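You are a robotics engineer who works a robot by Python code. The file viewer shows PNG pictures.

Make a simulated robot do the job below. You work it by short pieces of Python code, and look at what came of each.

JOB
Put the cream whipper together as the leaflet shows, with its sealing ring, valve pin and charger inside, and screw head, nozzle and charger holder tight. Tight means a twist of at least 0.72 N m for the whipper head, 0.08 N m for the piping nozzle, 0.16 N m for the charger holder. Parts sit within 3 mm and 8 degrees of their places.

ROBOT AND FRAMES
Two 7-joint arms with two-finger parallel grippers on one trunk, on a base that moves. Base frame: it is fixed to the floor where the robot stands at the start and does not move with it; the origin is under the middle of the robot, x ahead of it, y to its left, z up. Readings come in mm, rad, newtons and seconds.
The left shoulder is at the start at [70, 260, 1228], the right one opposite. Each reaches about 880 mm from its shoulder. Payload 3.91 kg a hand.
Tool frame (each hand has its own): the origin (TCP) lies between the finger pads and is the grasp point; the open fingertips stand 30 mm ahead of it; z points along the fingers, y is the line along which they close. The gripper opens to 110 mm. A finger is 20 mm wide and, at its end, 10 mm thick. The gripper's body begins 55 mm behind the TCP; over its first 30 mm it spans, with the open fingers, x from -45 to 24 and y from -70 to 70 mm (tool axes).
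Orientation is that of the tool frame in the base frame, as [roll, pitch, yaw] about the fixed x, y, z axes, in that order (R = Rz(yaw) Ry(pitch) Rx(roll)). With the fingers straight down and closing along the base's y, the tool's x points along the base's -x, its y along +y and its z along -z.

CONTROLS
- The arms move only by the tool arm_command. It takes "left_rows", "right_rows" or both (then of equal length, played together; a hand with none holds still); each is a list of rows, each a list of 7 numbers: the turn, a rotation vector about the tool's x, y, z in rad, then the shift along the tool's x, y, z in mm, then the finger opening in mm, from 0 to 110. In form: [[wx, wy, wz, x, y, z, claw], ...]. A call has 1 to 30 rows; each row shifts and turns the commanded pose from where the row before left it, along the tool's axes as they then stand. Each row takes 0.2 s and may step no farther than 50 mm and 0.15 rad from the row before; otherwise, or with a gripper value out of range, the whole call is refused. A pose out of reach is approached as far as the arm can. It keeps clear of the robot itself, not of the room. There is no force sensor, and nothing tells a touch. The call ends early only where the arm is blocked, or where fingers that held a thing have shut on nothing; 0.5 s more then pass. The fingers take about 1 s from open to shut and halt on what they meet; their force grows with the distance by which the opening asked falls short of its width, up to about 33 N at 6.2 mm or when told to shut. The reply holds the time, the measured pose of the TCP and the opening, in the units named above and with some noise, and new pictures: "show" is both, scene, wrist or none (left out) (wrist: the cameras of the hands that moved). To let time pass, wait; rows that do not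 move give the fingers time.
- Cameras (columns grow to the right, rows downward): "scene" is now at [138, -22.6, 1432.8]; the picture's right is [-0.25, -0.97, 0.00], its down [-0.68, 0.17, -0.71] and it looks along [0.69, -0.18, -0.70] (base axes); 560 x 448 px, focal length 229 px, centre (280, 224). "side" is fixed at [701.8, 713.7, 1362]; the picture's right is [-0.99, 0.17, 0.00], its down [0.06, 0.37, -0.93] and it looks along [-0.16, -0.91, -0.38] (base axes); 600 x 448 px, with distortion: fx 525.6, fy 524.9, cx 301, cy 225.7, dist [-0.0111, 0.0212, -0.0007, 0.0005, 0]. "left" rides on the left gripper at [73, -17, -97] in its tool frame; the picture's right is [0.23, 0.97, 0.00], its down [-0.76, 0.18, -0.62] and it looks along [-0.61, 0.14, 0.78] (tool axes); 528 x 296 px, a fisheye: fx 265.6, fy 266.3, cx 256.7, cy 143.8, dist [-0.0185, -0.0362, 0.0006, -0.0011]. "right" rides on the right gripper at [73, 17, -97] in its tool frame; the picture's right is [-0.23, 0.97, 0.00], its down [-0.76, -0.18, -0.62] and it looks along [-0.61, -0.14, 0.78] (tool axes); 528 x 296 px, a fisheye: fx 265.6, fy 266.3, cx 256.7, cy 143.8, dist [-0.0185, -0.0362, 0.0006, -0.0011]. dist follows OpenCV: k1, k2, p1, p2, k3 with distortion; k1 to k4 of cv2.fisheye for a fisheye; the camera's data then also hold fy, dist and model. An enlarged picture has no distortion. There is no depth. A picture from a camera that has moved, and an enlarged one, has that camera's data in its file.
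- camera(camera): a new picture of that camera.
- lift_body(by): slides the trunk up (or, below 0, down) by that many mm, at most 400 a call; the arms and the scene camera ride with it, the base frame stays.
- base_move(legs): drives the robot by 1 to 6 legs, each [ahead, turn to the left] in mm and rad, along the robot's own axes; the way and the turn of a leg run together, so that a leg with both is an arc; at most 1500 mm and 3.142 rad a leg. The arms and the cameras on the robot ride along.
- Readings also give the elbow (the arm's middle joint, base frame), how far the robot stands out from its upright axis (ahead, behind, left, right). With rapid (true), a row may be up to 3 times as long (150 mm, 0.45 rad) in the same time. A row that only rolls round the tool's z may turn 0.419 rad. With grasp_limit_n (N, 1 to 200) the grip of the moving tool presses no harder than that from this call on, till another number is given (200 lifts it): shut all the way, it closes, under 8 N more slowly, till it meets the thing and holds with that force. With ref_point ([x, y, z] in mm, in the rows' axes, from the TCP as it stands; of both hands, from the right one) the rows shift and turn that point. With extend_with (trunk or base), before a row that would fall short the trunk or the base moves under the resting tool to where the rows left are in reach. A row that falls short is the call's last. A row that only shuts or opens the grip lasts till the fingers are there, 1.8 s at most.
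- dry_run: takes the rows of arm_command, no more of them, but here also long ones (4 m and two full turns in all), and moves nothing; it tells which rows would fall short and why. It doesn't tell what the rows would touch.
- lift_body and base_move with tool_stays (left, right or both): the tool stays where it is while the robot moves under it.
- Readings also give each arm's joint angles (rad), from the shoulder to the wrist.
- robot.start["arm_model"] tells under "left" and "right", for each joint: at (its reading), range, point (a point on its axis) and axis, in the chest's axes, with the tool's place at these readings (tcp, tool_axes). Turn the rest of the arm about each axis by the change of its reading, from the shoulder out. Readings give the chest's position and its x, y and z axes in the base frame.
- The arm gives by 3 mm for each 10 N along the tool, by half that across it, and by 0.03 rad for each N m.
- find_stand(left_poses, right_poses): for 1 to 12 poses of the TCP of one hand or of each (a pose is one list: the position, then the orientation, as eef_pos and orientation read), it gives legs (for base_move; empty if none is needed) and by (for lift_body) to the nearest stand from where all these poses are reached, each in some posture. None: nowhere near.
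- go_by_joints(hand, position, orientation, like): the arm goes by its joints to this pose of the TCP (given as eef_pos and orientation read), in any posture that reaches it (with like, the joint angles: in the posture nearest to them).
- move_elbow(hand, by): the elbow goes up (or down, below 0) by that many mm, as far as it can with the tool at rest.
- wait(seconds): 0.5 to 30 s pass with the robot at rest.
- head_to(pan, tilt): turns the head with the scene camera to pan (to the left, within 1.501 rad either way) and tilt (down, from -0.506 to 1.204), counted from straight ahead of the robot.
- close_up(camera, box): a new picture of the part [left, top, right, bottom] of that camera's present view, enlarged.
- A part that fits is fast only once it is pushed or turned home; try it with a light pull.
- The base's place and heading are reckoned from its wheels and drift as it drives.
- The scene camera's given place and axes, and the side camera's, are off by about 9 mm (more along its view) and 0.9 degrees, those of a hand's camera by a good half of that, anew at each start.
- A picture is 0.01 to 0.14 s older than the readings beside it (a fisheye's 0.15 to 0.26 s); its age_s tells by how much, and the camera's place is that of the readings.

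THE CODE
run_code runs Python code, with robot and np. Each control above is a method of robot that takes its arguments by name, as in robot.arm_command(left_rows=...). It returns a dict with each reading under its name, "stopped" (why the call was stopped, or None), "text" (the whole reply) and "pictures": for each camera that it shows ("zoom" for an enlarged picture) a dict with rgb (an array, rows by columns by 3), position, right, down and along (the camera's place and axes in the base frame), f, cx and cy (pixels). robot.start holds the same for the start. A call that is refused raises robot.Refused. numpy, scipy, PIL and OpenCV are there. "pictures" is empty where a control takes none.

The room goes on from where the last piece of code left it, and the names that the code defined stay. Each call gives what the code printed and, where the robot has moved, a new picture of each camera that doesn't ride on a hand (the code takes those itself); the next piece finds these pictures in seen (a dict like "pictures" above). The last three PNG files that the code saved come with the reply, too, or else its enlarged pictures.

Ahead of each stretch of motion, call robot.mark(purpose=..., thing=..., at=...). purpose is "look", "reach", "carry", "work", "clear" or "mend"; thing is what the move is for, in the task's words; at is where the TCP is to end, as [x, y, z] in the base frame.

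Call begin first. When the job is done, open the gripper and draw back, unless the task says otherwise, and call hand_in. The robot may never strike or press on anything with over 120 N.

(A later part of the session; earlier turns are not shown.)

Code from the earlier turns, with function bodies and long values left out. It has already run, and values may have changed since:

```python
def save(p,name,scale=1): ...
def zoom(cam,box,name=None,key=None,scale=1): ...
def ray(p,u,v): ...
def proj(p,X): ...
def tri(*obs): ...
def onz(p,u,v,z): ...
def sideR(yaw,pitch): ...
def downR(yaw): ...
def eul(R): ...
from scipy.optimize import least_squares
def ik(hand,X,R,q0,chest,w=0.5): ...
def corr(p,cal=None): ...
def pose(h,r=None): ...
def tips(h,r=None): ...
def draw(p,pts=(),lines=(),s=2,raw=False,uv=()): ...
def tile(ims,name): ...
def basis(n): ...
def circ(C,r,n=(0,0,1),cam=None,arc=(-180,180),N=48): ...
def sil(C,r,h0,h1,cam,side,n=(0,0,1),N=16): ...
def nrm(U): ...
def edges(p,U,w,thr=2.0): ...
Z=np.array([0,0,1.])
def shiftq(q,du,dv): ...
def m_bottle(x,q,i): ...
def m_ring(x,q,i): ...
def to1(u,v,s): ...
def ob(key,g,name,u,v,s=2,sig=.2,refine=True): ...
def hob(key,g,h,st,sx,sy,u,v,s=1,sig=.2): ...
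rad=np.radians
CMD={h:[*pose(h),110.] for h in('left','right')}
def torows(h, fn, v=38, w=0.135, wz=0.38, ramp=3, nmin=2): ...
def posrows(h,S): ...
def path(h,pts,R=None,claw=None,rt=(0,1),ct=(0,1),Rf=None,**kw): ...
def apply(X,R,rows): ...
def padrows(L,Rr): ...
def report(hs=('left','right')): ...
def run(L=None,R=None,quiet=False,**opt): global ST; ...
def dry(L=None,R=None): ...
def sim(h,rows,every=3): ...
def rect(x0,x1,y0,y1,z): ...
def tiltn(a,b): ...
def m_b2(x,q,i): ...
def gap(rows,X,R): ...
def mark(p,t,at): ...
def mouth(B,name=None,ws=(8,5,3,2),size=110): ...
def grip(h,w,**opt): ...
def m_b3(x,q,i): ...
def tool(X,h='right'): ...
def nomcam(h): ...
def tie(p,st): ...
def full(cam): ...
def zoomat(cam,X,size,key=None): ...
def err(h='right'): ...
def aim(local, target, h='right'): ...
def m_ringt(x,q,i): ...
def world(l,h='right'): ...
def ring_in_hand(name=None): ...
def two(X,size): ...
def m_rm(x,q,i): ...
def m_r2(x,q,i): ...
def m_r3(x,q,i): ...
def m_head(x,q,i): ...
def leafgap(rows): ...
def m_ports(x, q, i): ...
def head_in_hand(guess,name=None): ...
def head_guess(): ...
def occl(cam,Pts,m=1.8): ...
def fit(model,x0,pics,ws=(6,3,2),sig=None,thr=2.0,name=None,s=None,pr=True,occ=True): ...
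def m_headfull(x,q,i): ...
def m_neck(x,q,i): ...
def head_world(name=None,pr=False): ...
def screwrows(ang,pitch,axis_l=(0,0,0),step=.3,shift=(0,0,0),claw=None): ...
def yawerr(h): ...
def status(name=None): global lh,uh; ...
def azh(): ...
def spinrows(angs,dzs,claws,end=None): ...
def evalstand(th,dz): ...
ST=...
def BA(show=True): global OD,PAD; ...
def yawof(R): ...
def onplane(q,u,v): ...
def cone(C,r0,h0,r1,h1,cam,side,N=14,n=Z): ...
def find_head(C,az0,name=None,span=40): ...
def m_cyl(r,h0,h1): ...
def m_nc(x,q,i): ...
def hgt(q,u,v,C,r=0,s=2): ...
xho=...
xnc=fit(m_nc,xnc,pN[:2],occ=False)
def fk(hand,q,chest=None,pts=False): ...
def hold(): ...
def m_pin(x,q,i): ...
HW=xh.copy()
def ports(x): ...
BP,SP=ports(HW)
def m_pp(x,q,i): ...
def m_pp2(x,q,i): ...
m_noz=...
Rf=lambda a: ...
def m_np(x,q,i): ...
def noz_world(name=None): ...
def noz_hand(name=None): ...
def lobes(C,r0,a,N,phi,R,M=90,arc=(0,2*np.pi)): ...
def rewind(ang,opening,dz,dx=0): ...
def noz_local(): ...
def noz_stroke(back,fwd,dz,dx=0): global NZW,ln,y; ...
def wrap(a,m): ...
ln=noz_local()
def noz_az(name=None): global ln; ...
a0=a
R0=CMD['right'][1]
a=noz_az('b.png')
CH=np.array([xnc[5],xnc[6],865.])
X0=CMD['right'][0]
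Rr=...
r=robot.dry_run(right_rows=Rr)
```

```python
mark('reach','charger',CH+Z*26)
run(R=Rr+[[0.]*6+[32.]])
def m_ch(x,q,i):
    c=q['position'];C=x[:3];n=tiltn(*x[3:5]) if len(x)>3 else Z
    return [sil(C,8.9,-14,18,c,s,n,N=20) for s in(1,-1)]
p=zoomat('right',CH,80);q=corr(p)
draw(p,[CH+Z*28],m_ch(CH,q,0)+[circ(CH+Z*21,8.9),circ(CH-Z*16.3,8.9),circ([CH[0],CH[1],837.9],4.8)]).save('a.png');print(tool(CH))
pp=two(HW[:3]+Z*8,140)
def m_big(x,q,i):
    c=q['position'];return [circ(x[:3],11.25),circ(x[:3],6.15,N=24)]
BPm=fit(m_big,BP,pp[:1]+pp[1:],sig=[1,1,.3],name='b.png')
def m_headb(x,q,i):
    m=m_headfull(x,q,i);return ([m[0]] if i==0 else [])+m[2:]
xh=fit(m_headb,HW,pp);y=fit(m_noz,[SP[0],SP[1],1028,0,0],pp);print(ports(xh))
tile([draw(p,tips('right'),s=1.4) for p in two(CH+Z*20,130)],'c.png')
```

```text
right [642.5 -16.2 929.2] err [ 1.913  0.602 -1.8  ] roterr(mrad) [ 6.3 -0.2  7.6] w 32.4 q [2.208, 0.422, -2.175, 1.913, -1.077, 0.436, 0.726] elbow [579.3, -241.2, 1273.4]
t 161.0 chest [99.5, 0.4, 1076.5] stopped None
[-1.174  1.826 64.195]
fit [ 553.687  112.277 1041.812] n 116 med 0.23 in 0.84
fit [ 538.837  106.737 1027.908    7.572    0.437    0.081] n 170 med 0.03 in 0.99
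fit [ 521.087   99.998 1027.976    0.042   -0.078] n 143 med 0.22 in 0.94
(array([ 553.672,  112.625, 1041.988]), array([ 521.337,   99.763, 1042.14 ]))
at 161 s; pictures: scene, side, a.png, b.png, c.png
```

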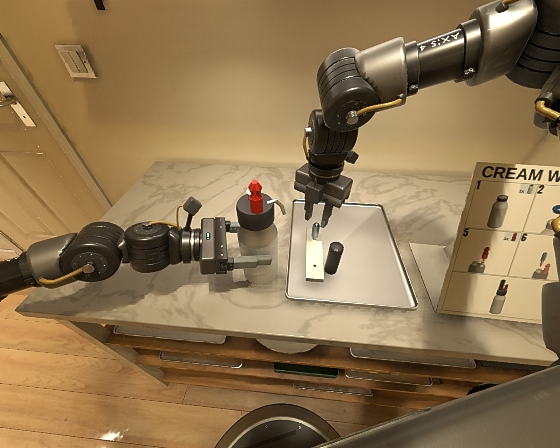

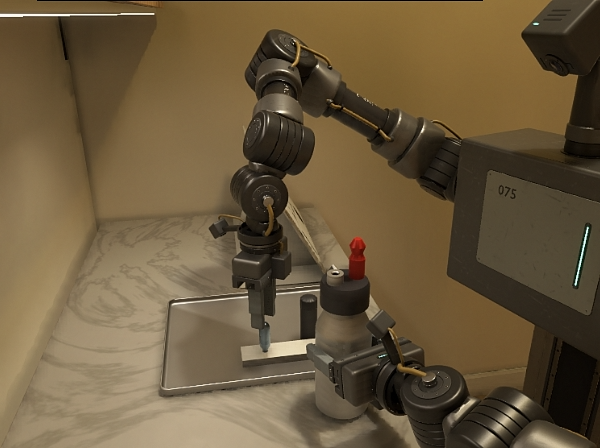

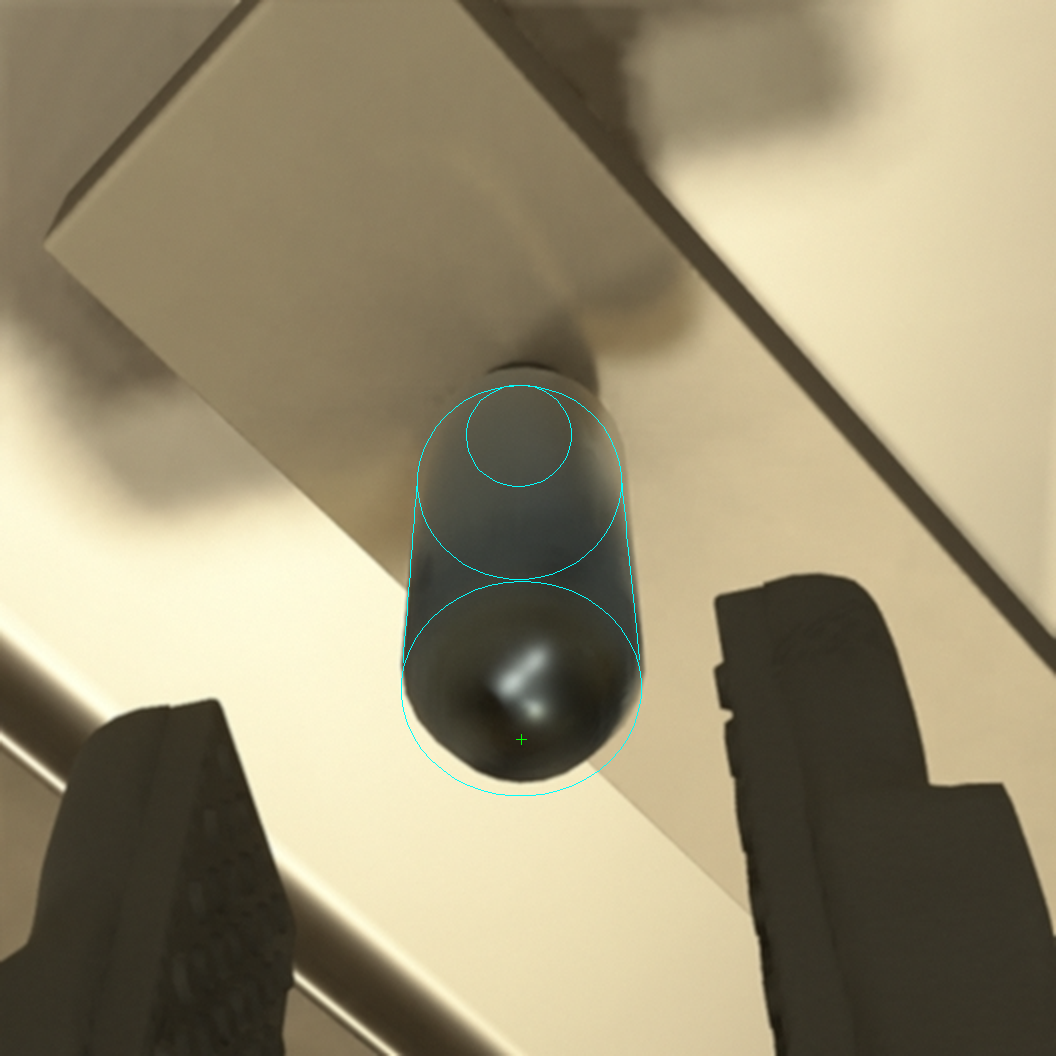

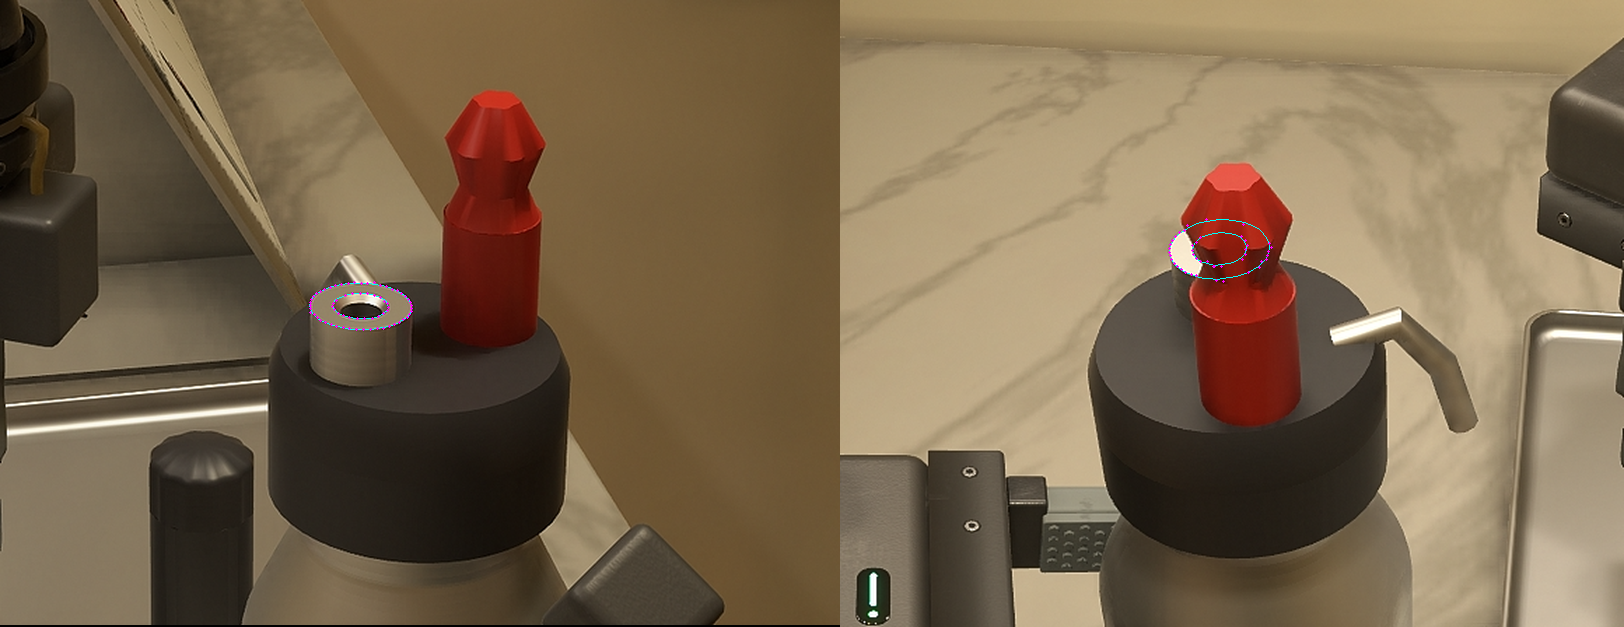

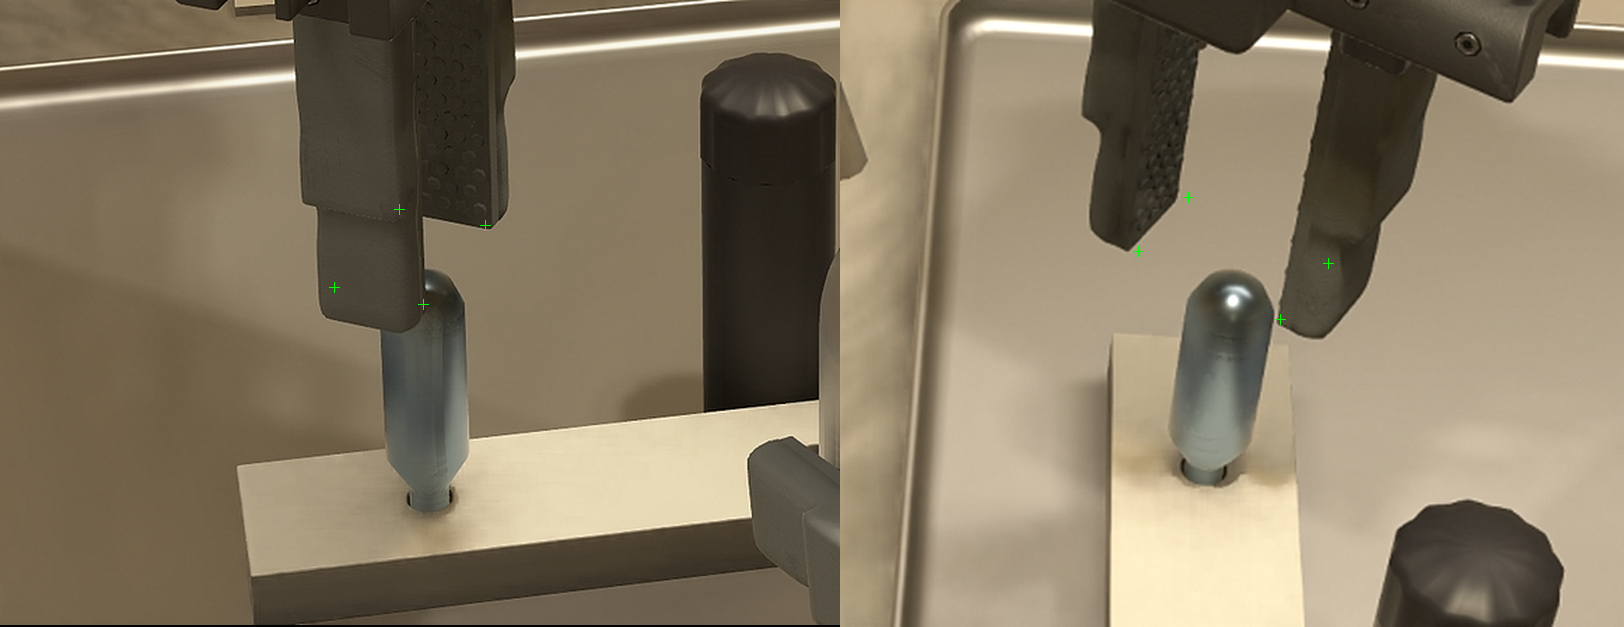

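```python
X0,R0,_=CMD['right']
run(R=path('right',[X0+R0@[.1,1.9,10],X0+R0@[.1,1.9,38]],v=15,ramp=2)+[[0.]*6+[27.]])
def m_ch2(x,q,i):
    c=q['position'];C=x[:3];n=tiltn(*x[3:5]) if len(x)>3 else Z
    return m_ch(x,q,i)+[circ(C+n*19.3,8.9,(c-C-n*19.3),cam=C+n*200,arc=(-50,50),N=16)]
p=zoomat('right',CH,70);x=fit(m_ch2,CH,[p],ws=(12,6,2),sig=[3,3,.3],name='a.png');lc=tool(x);print(lc,tool(CH))
tile([draw(p,tips('right'),s=1.4) for p in two(CH,100)],'c.png')
```

```text
right [640.1 -18.2 890.3] err [ 0.376  0.297 -2.7  ] roterr(mrad) [6.8 0.7 7.6] w 27.4 q [2.129, 0.428, -2.187, 1.936, -1.052, 0.346, 0.742] elbow [592.7, -237.1, 1248.3]
t 162.7 chest [99.6, 0.4, 1076.4] stopped None
fit [641.216 -17.66  865.091] n 55 med 0.2 in 0.85
[ 0.805 -0.88  25.212] [-0.165 -1.315 25.309]
at 163 s; pictures: scene, side, a.png, c.png
```

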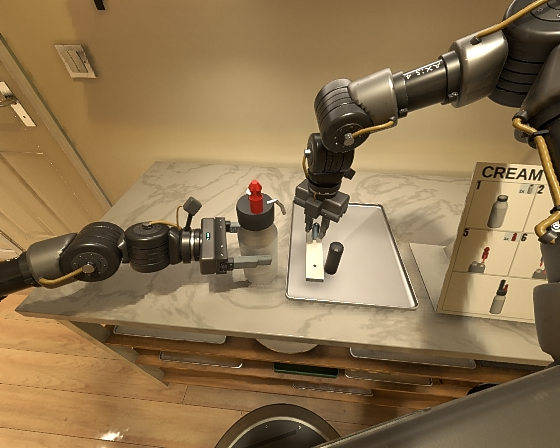

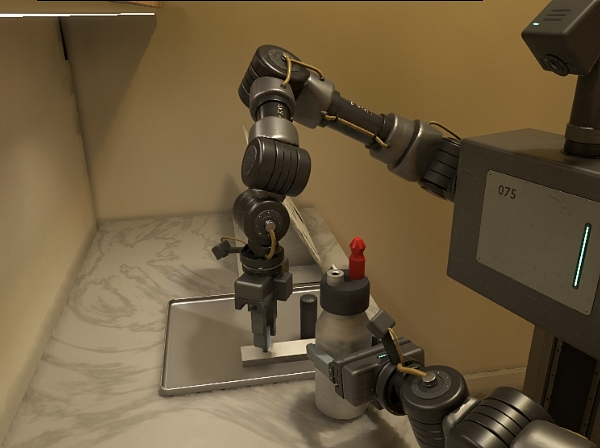

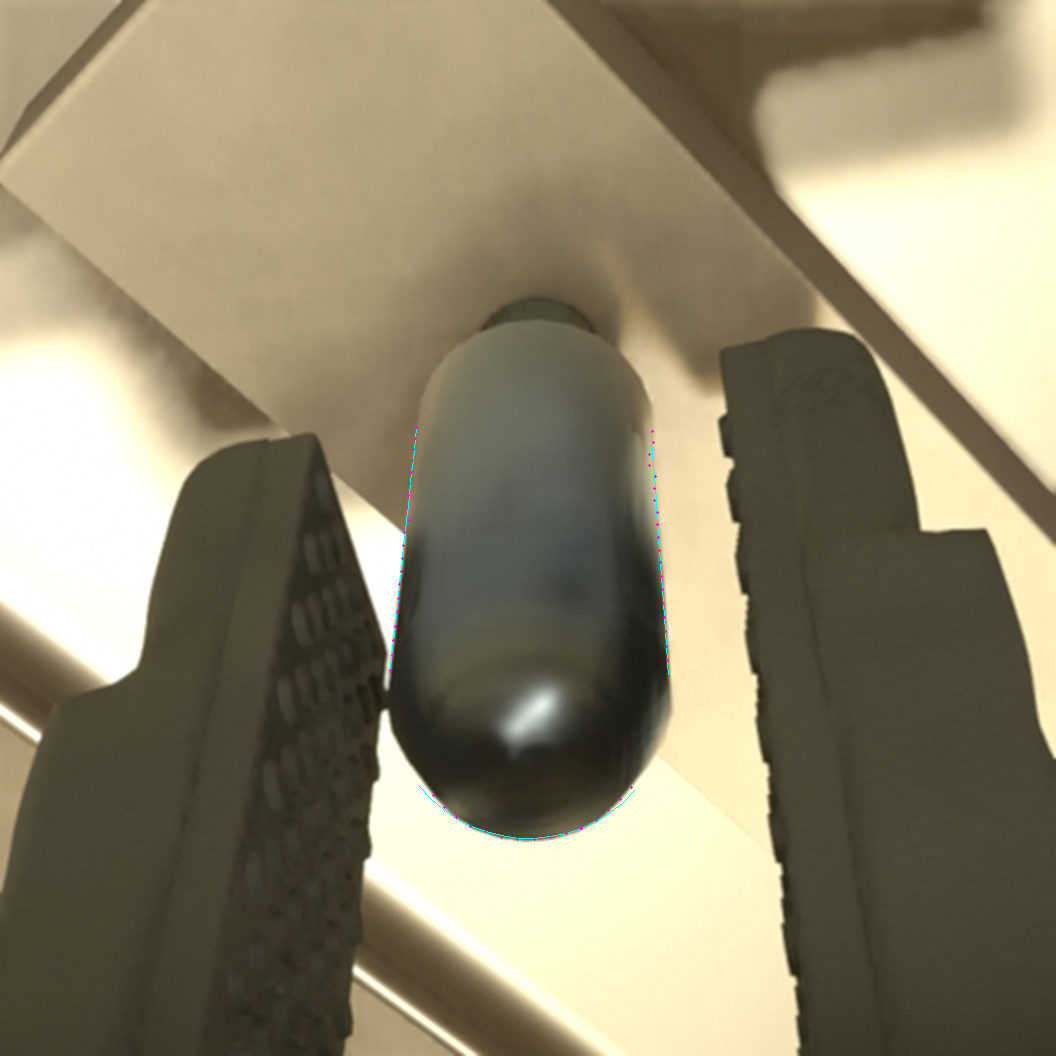

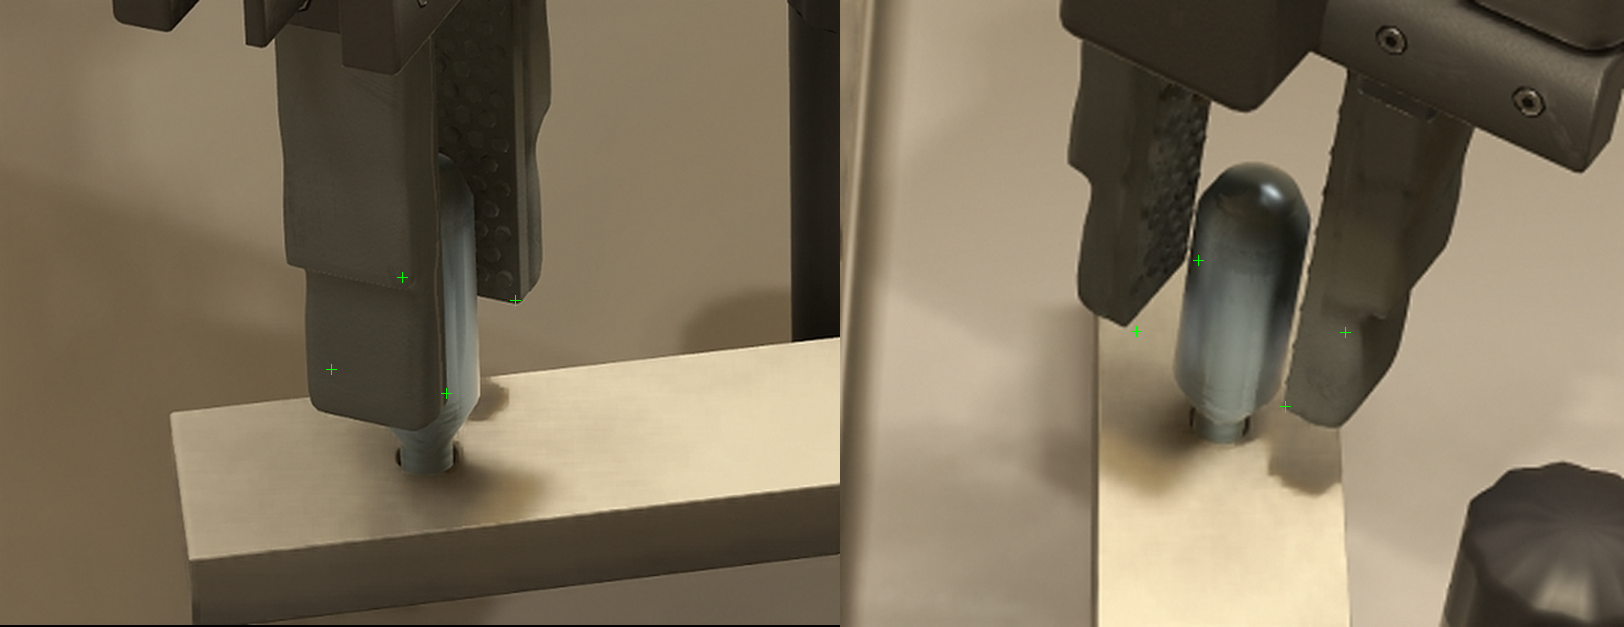

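```python
run(R=[[0,0,0,.3,-.6,0,24],[0.]*7],grasp_limit_n=14)
p=zoomat('right',CH,70);x=fit(m_ch2,CH,[p],ws=(12,6,2),sig=[3,3,.3]);lc=tool(x);print(lc)
BP=np.array([553.7,112.4,1042.0])
X0=CMD['right'][0]
Rr=path('right',[X0+Z*45,X0+[0,3,140],[622,35,1110],BP+[25,-22,86],BP+[0,0,75]],R=downR(rad(200)),rt=(.12,.85),v=34)
r=robot.dry_run(right_rows=Rr);print(r['text'])
if 'every row' in r['text'] and 15<ST['right_gripper_width']<19:
    mark('carry','charger',BP+Z*52)
    run(R=Rr+hold())
    C=world(lc)
    p3=[zoomat(c,C-Z*20,90) for c in('side','scene','right')]
    tile([draw(p,[C,BP],s=1.4) for p in p3[:2]],'a.png');draw(p3[2],[C,BP]).save('b.png')
```

```text
right [641.7 -16.3 890. ] err [ 1.416  1.828 -3.   ] roterr(mrad) [6.  1.2 7.6] w 17.3 q [2.129, 0.426, -2.185, 1.93, -1.052, 0.349, 0.74] elbow [592.5, -236.6, 1251.2]
t 163.7 chest [99.6, 0.4, 1076.4] stopped None
fit [643.088 -16.913 864.976] n 12 med 0.32 in 0.83
[ 1.61  -0.037 25.018]
every row is in reach
right [ 553.2  112.  1114.3] err [-0.5 -0.4 -2.7] roterr(mrad) [ 3.8 -2.9  5.9] w 17.2 q [2.536, 0.07, -2.028, 1.621, -1.141, 0.939, -0.035] elbow [470.7, -139.3, 1380.8]
t 167.0 chest [99.3, 1.0, 1076.8] stopped None
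at 167 s; pictures: scene, side, a.png, b.png
```

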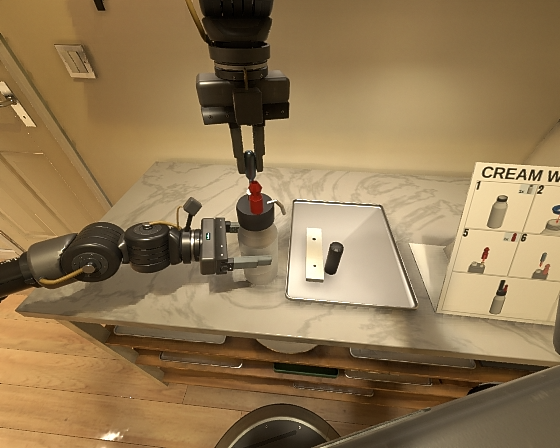

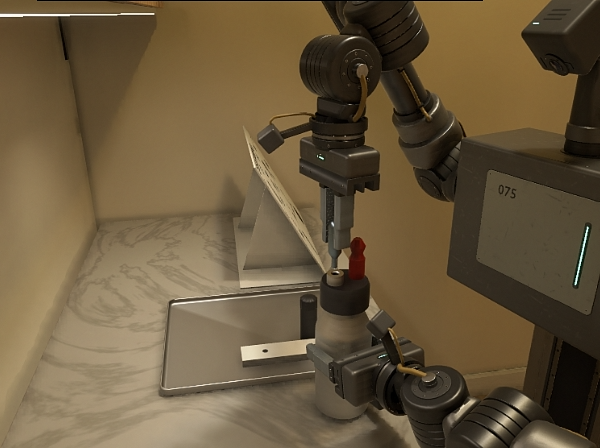

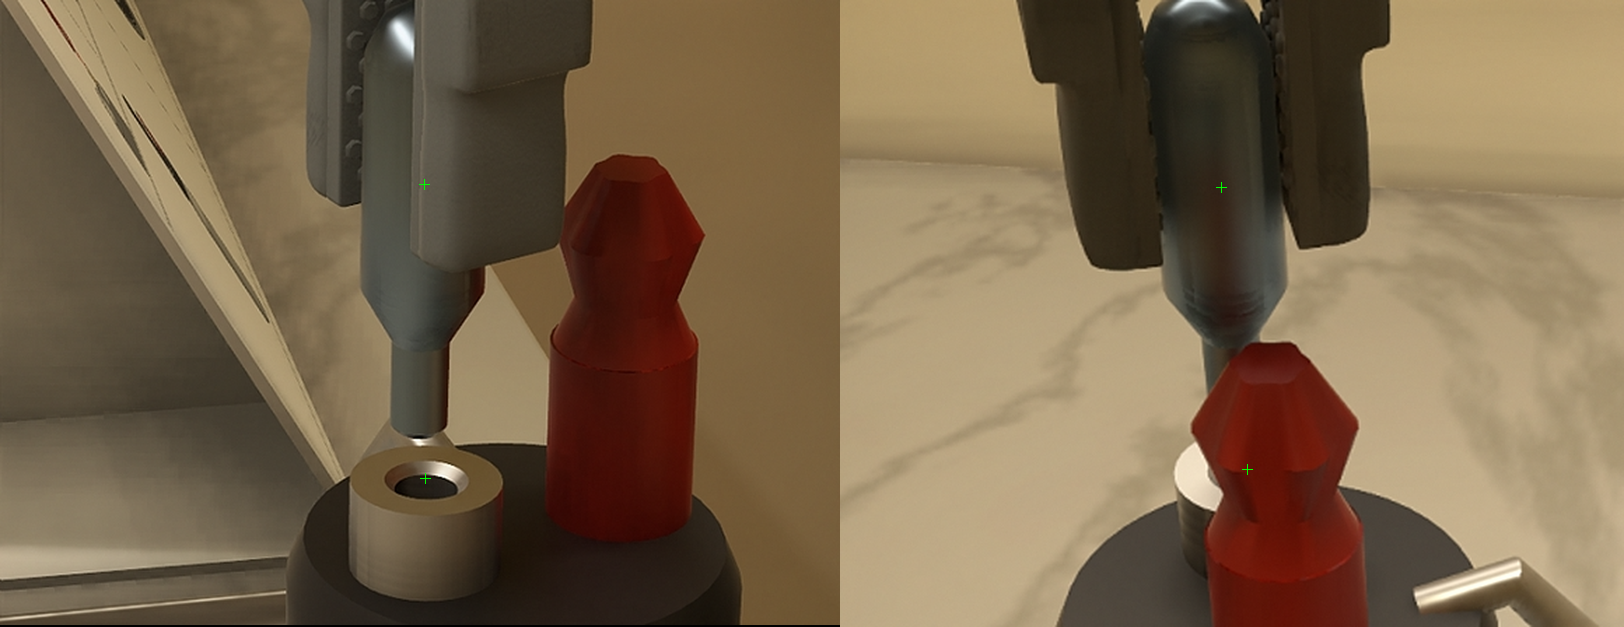

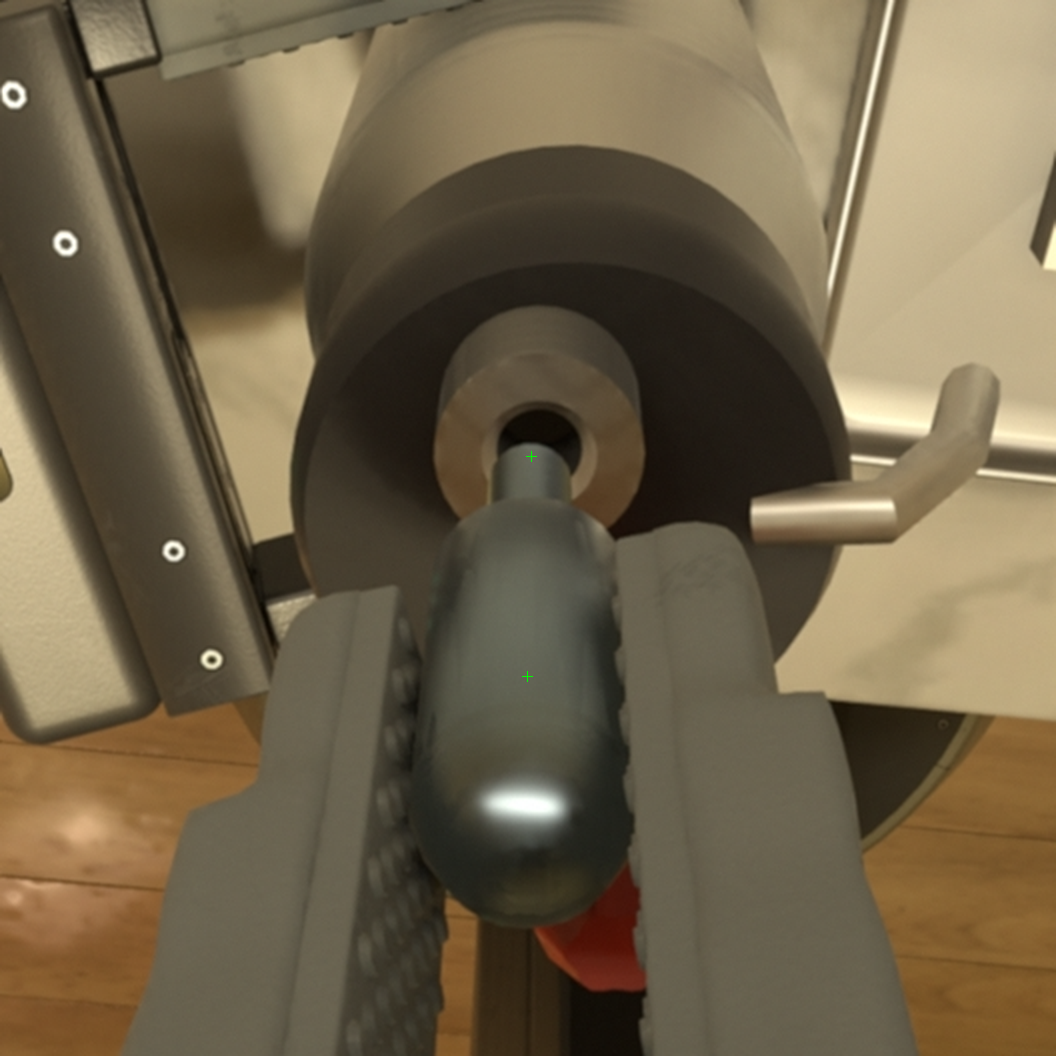

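```python
print(pose('right'), CMD['right'], lc)
```

```text
(array([ 553.2,  112. , 1114.3]), array([[ 0.938,  0.348,  0.003],
       [ 0.348, -0.938,  0.004],
       [ 0.004, -0.003, -1.   ]])) [array([ 553.7,  112.4, 1117. ]), array([[ 0.94 ,  0.342,  0.   ],
       [ 0.342, -0.94 ,  0.   ],
       [ 0.   ,  0.   , -1.   ]]), 0.0] [ 1.61  -0.037 25.018]
at 167 s; pictures: none, as the robot has not moved
```

```python
C0=world(lc)
ps=two(C0-Z*15,110);ph=zoomat('right',BP+Z*12,60)
xc=fit(m_ch,np.r_[C0,0,0],ps,sig=[3,3,.3,2,2],name='a.png')
pz=zoomat('side',BP+Z*10,70)
xb=fit(m_big,BP,[pz],sig=[2,2,2],occ=False)
xb2=fit(m_big,BP,[ph],sig=[2,2,.2],occ=False)
n=tiltn(*xc[3:5]);tip=xc[:3]-n*39.5;print('tip',tip,'BP',BP)
tile([draw(pz,lines=[circ(tip,4.1),circ(BP,11.25),circ(BP,6.15)],s=1.5),draw(ph,lines=[circ(tip,4.1),circ(BP,11.25),circ(BP,6.15)],s=1.5)],'b.png')
tile([draw(pz,s=1.5),draw(ph,s=1.5)],'c.png')
```

```text
fit [ 554.933  112.654 1089.288   -0.127    0.028] n 20 med 0.03 in 1.0
fit [ 553.331  111.111 1041.156] n 71 med 0.22 in 0.99
fit [ 553.717  111.649 1041.896] n 54 med 0.45 in 0.74
tip [ 554.983  112.643 1049.789] BP [ 553.7  112.4 1042. ]
at 167 s; pictures: a.png, b.png, c.png
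```

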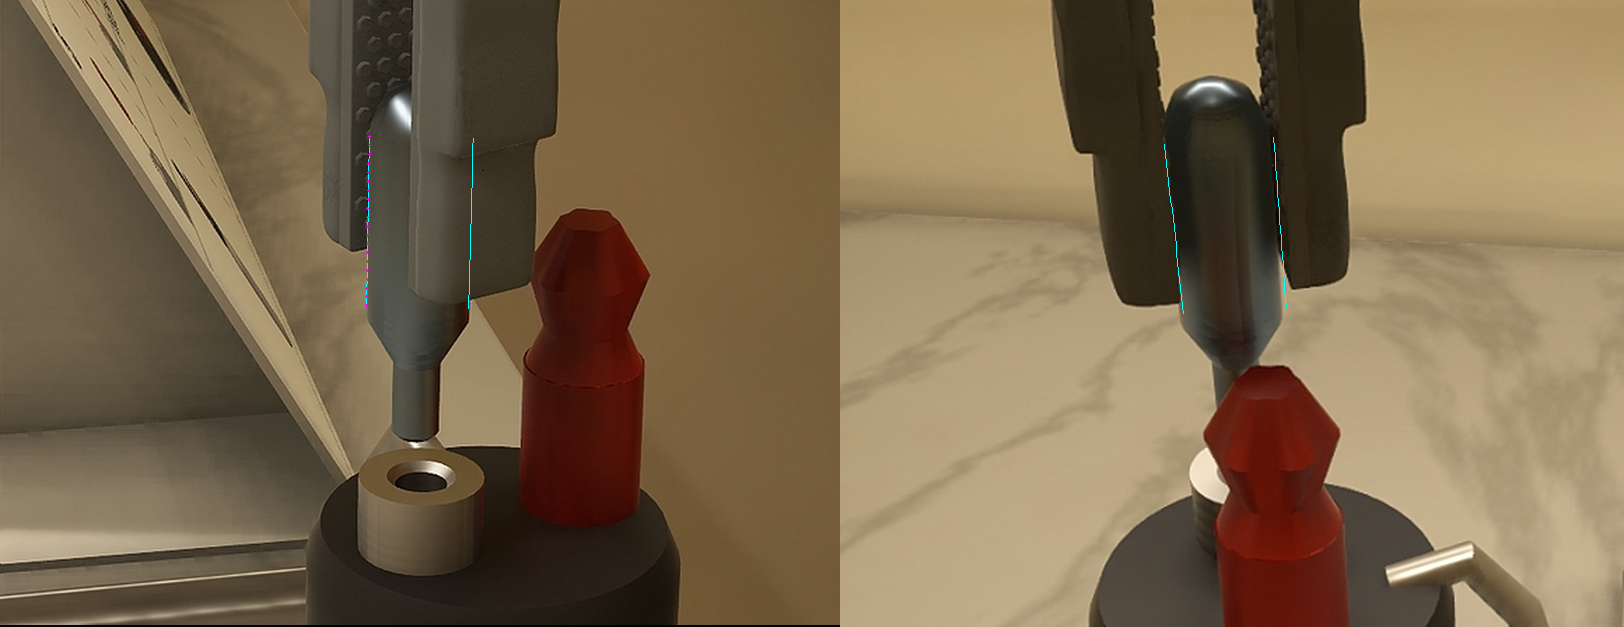

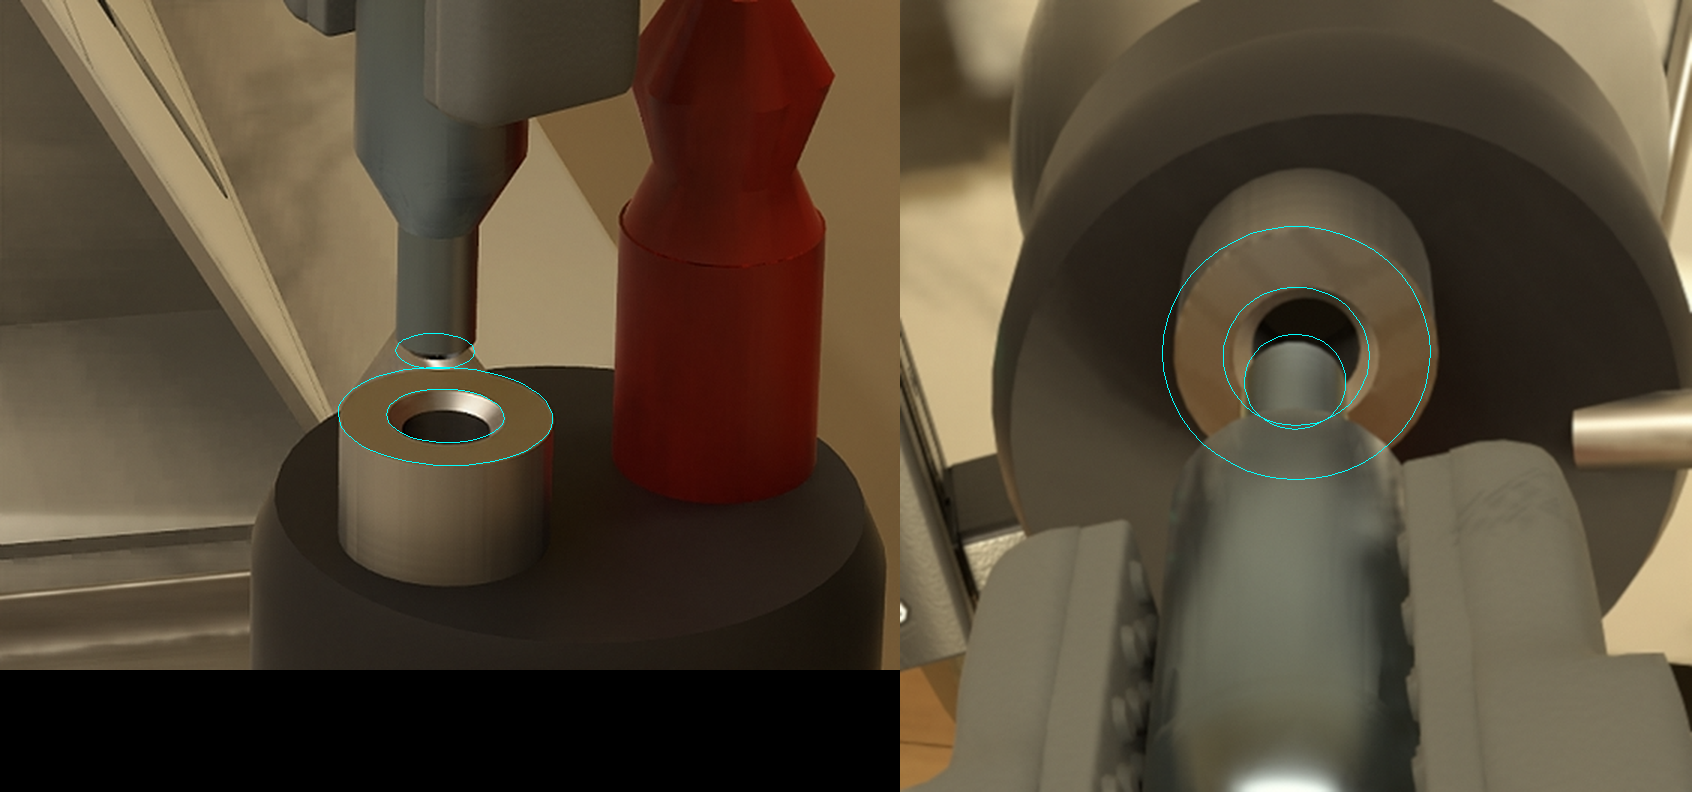

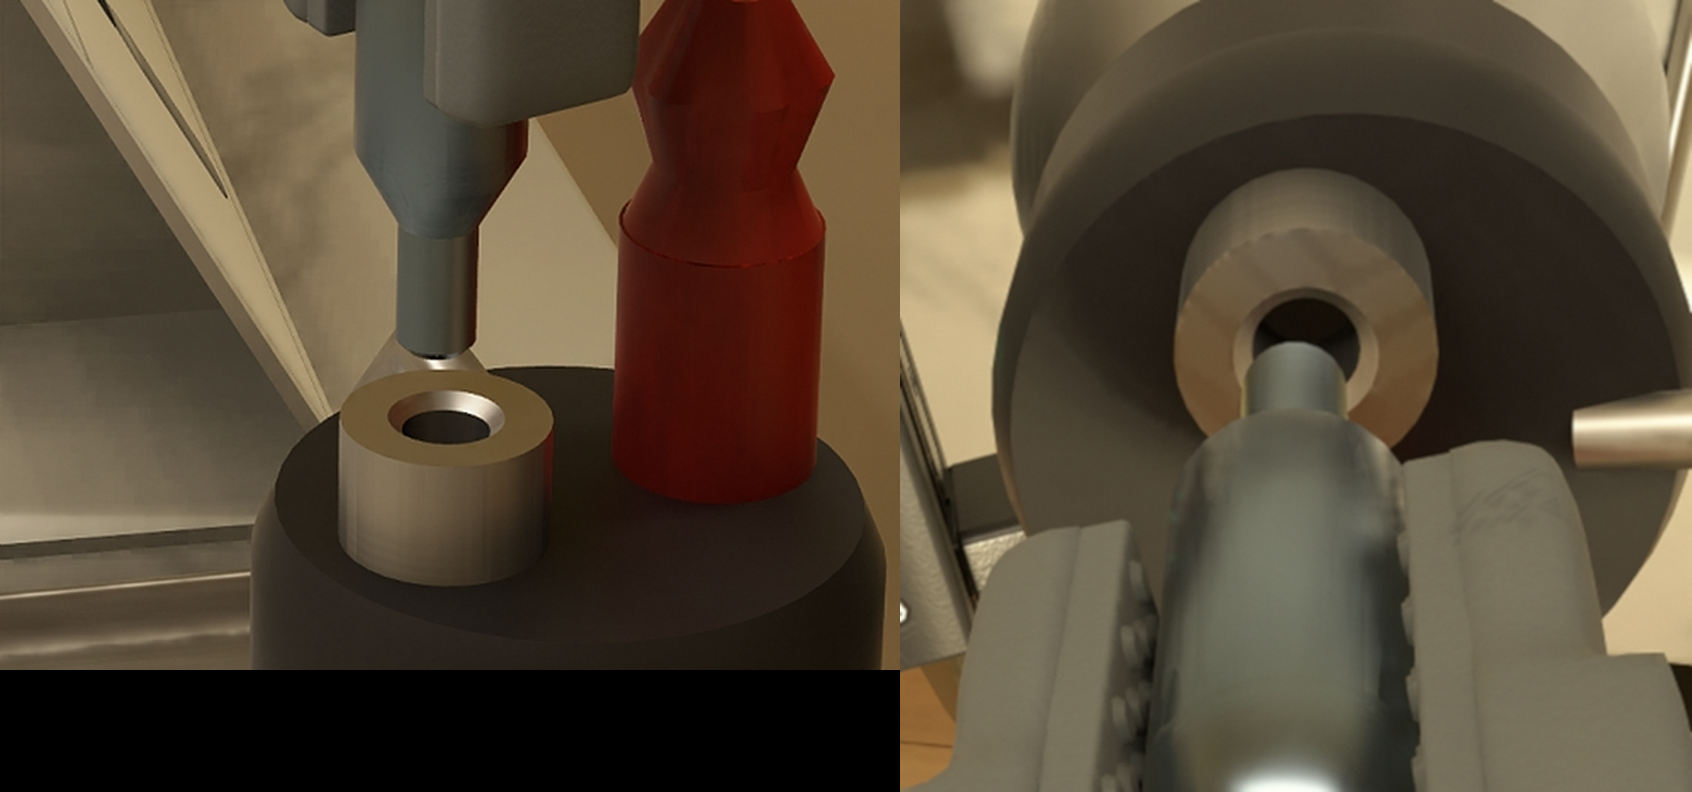

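```python
X0=CMD['right'][0].copy();d=np.array([-1.5,-1.05,0])
mark('carry','charger',X0+d-Z*23)
r=path('right',[X0+d-Z*4,X0+d-Z*12],v=6,nmin=4);print(len(r))
run(R=r+hold())
pz=zoomat('side',BP+Z*10,70);ph=zoomat('right',BP+Z*12,60)
tile([draw(pz,s=1.5),draw(ph,s=1.5)],'c.png')
```

```text
5
right [ 552.   111.1 1103. ] err [-0.2  -0.25 -2.  ] roterr(mrad) [ 3.8 -2.9  5.9] w 17.2 q [2.513, 0.084, -2.014, 1.655, -1.133, 0.904, -0.007] elbow [475.8, -144.1, 1375.9]
t 168.3 chest [99.3, 1.0, 1076.8] stopped None
at 168 s; pictures: scene, side, c.png
```

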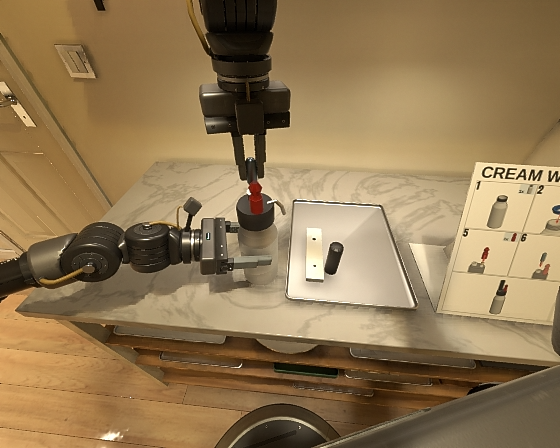

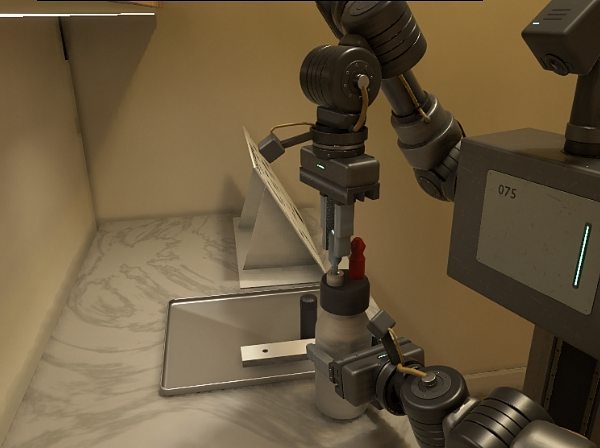

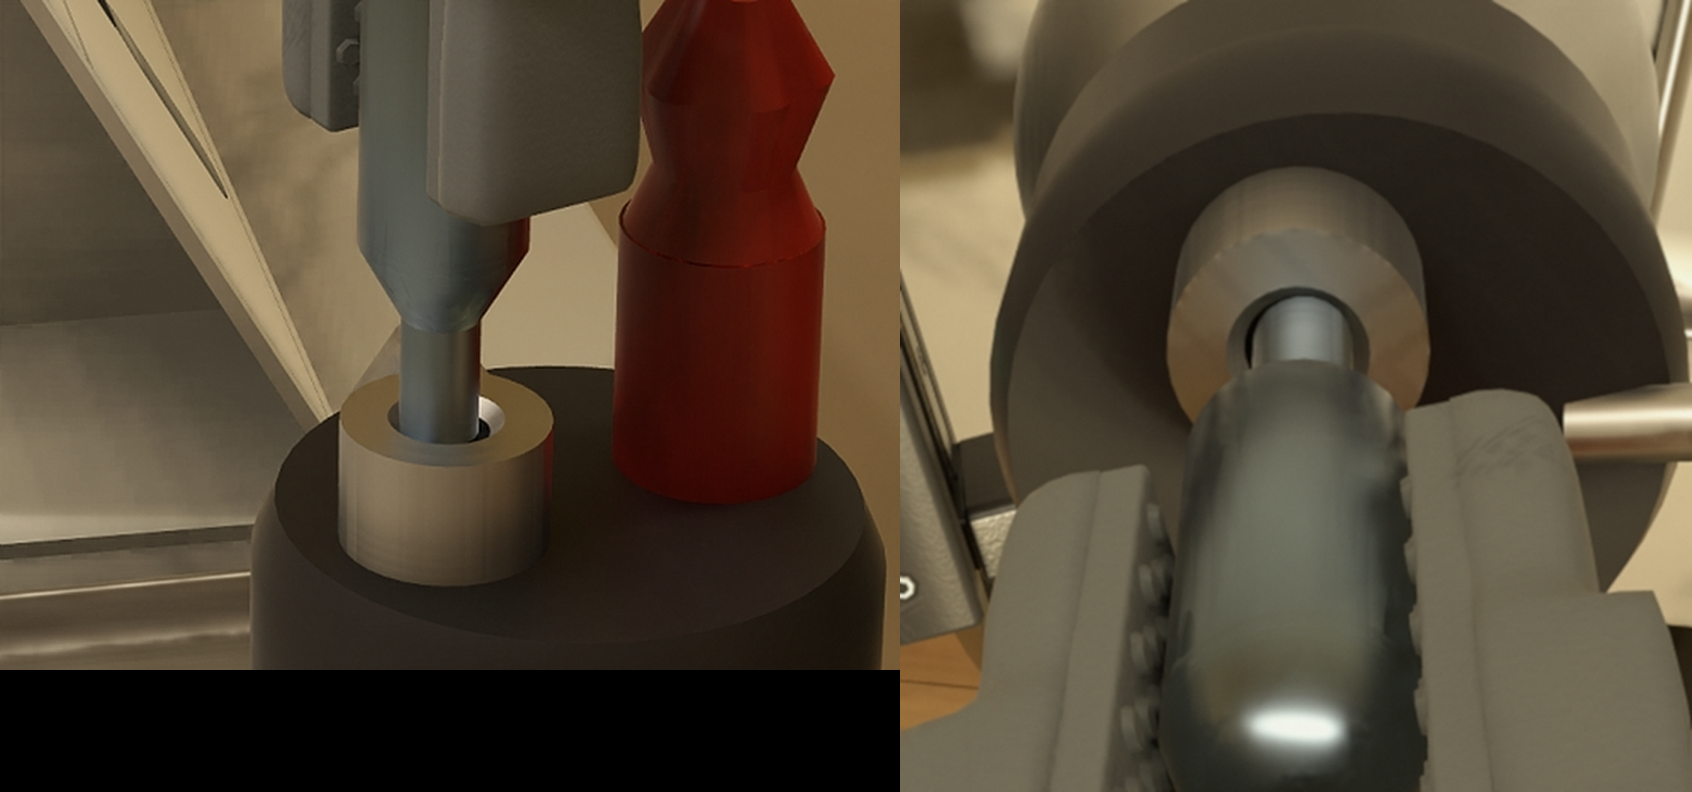

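```python
X0=CMD['right'][0].copy();d=np.array([-.5,.3,0])
mark('carry','charger',X0+d-Z*12.5)
r=path('right',[X0+d-Z*4,X0+d-Z*12.5],v=6,nmin=4);print(len(r))
run(R=r+hold())
pz=zoomat('side',BP+Z*10,70);ph=zoomat('right',BP+Z*12,60)
tile([draw(pz,s=1.5),draw(ph,s=1.5)],'c.png')
```

```text
5
right [ 552.2  110.3 1091. ] err [ 0.5  -1.35 -1.5 ] roterr(mrad) [ 4.5 -4.7  5.9] w 17.2 q [2.492, 0.093, -2.002, 1.684, -1.122, 0.869, 0.023] elbow [482.9, -141.3, 1368.4]
t 169.6 chest [99.3, 1.1, 1076.8] stopped None
at 170 s; pictures: scene, side, c.png
```

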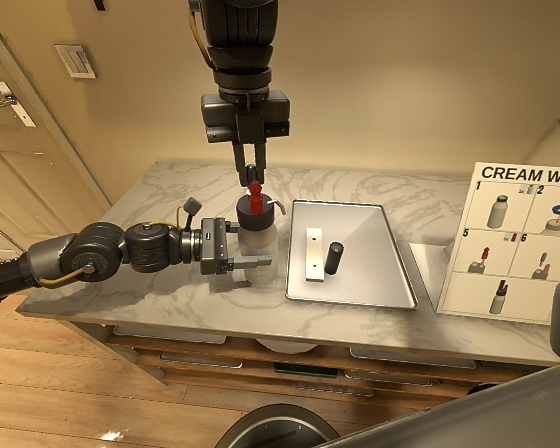

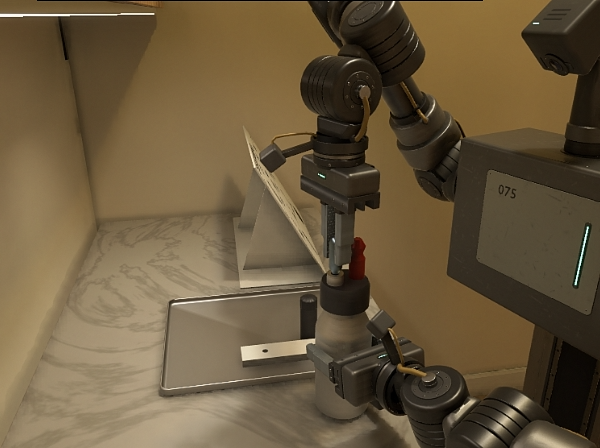

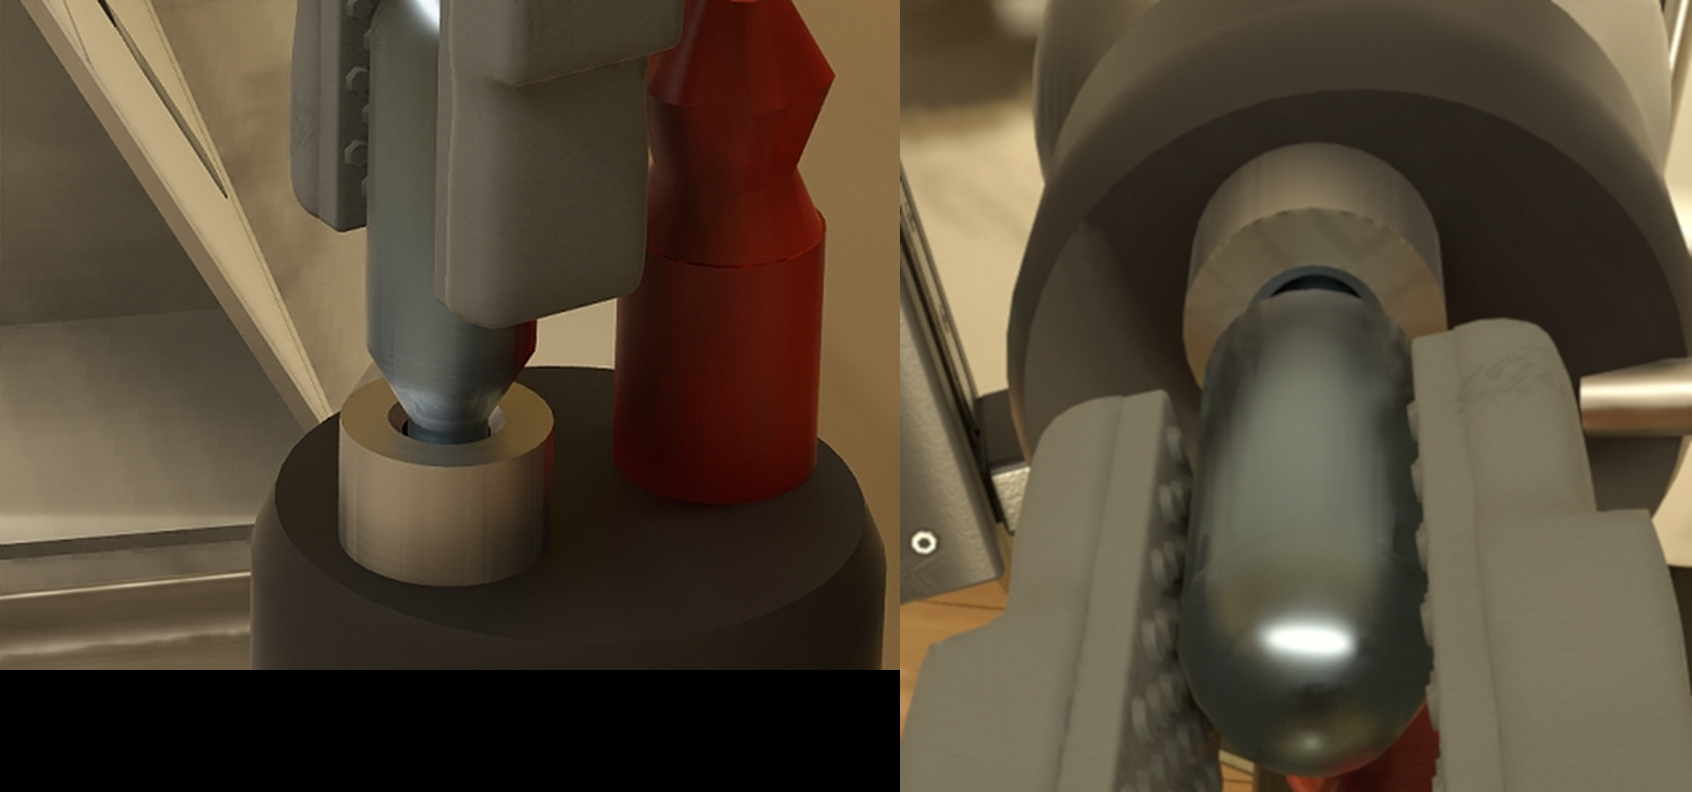

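```python
X0=CMD['right'][0].copy()
mark('work','charger',X0-Z*2.5)
run(R=[[0,0,0,0,0,2.5,0.]]+hold())
pz2=zoomat('side',BP+Z*10,70);ph=zoomat('right',BP+Z*12,60)
tile([draw(pz2,s=1.5),draw(ph,s=1.5)],'c.png')
ps=two(np.array(xho[:3])+Z*45,150)
tile([draw(p,s=1.5,lines=[circ(np.array(xho[:3]),14.85),circ(np.array(xho[:3])+Z*86.5,14.85)]) for p in ps],'a.png')
print(xho)
```

```text
right [ 552.   110.3 1090.9] err [ 0.3  -1.35  0.9 ] roterr(mrad) [ 6.4 -4.   6.9] w 17.2 q [2.491, 0.093, -2.002, 1.684, -1.122, 0.866, 0.023] elbow [482.9, -141.3, 1368.4]
t 170.1 chest [98.9, 0.9, 1076.9] stopped None
[559.537 -57.525 824.703  14.838]
at 170 s; pictures: scene, side, c.png, a.png
```

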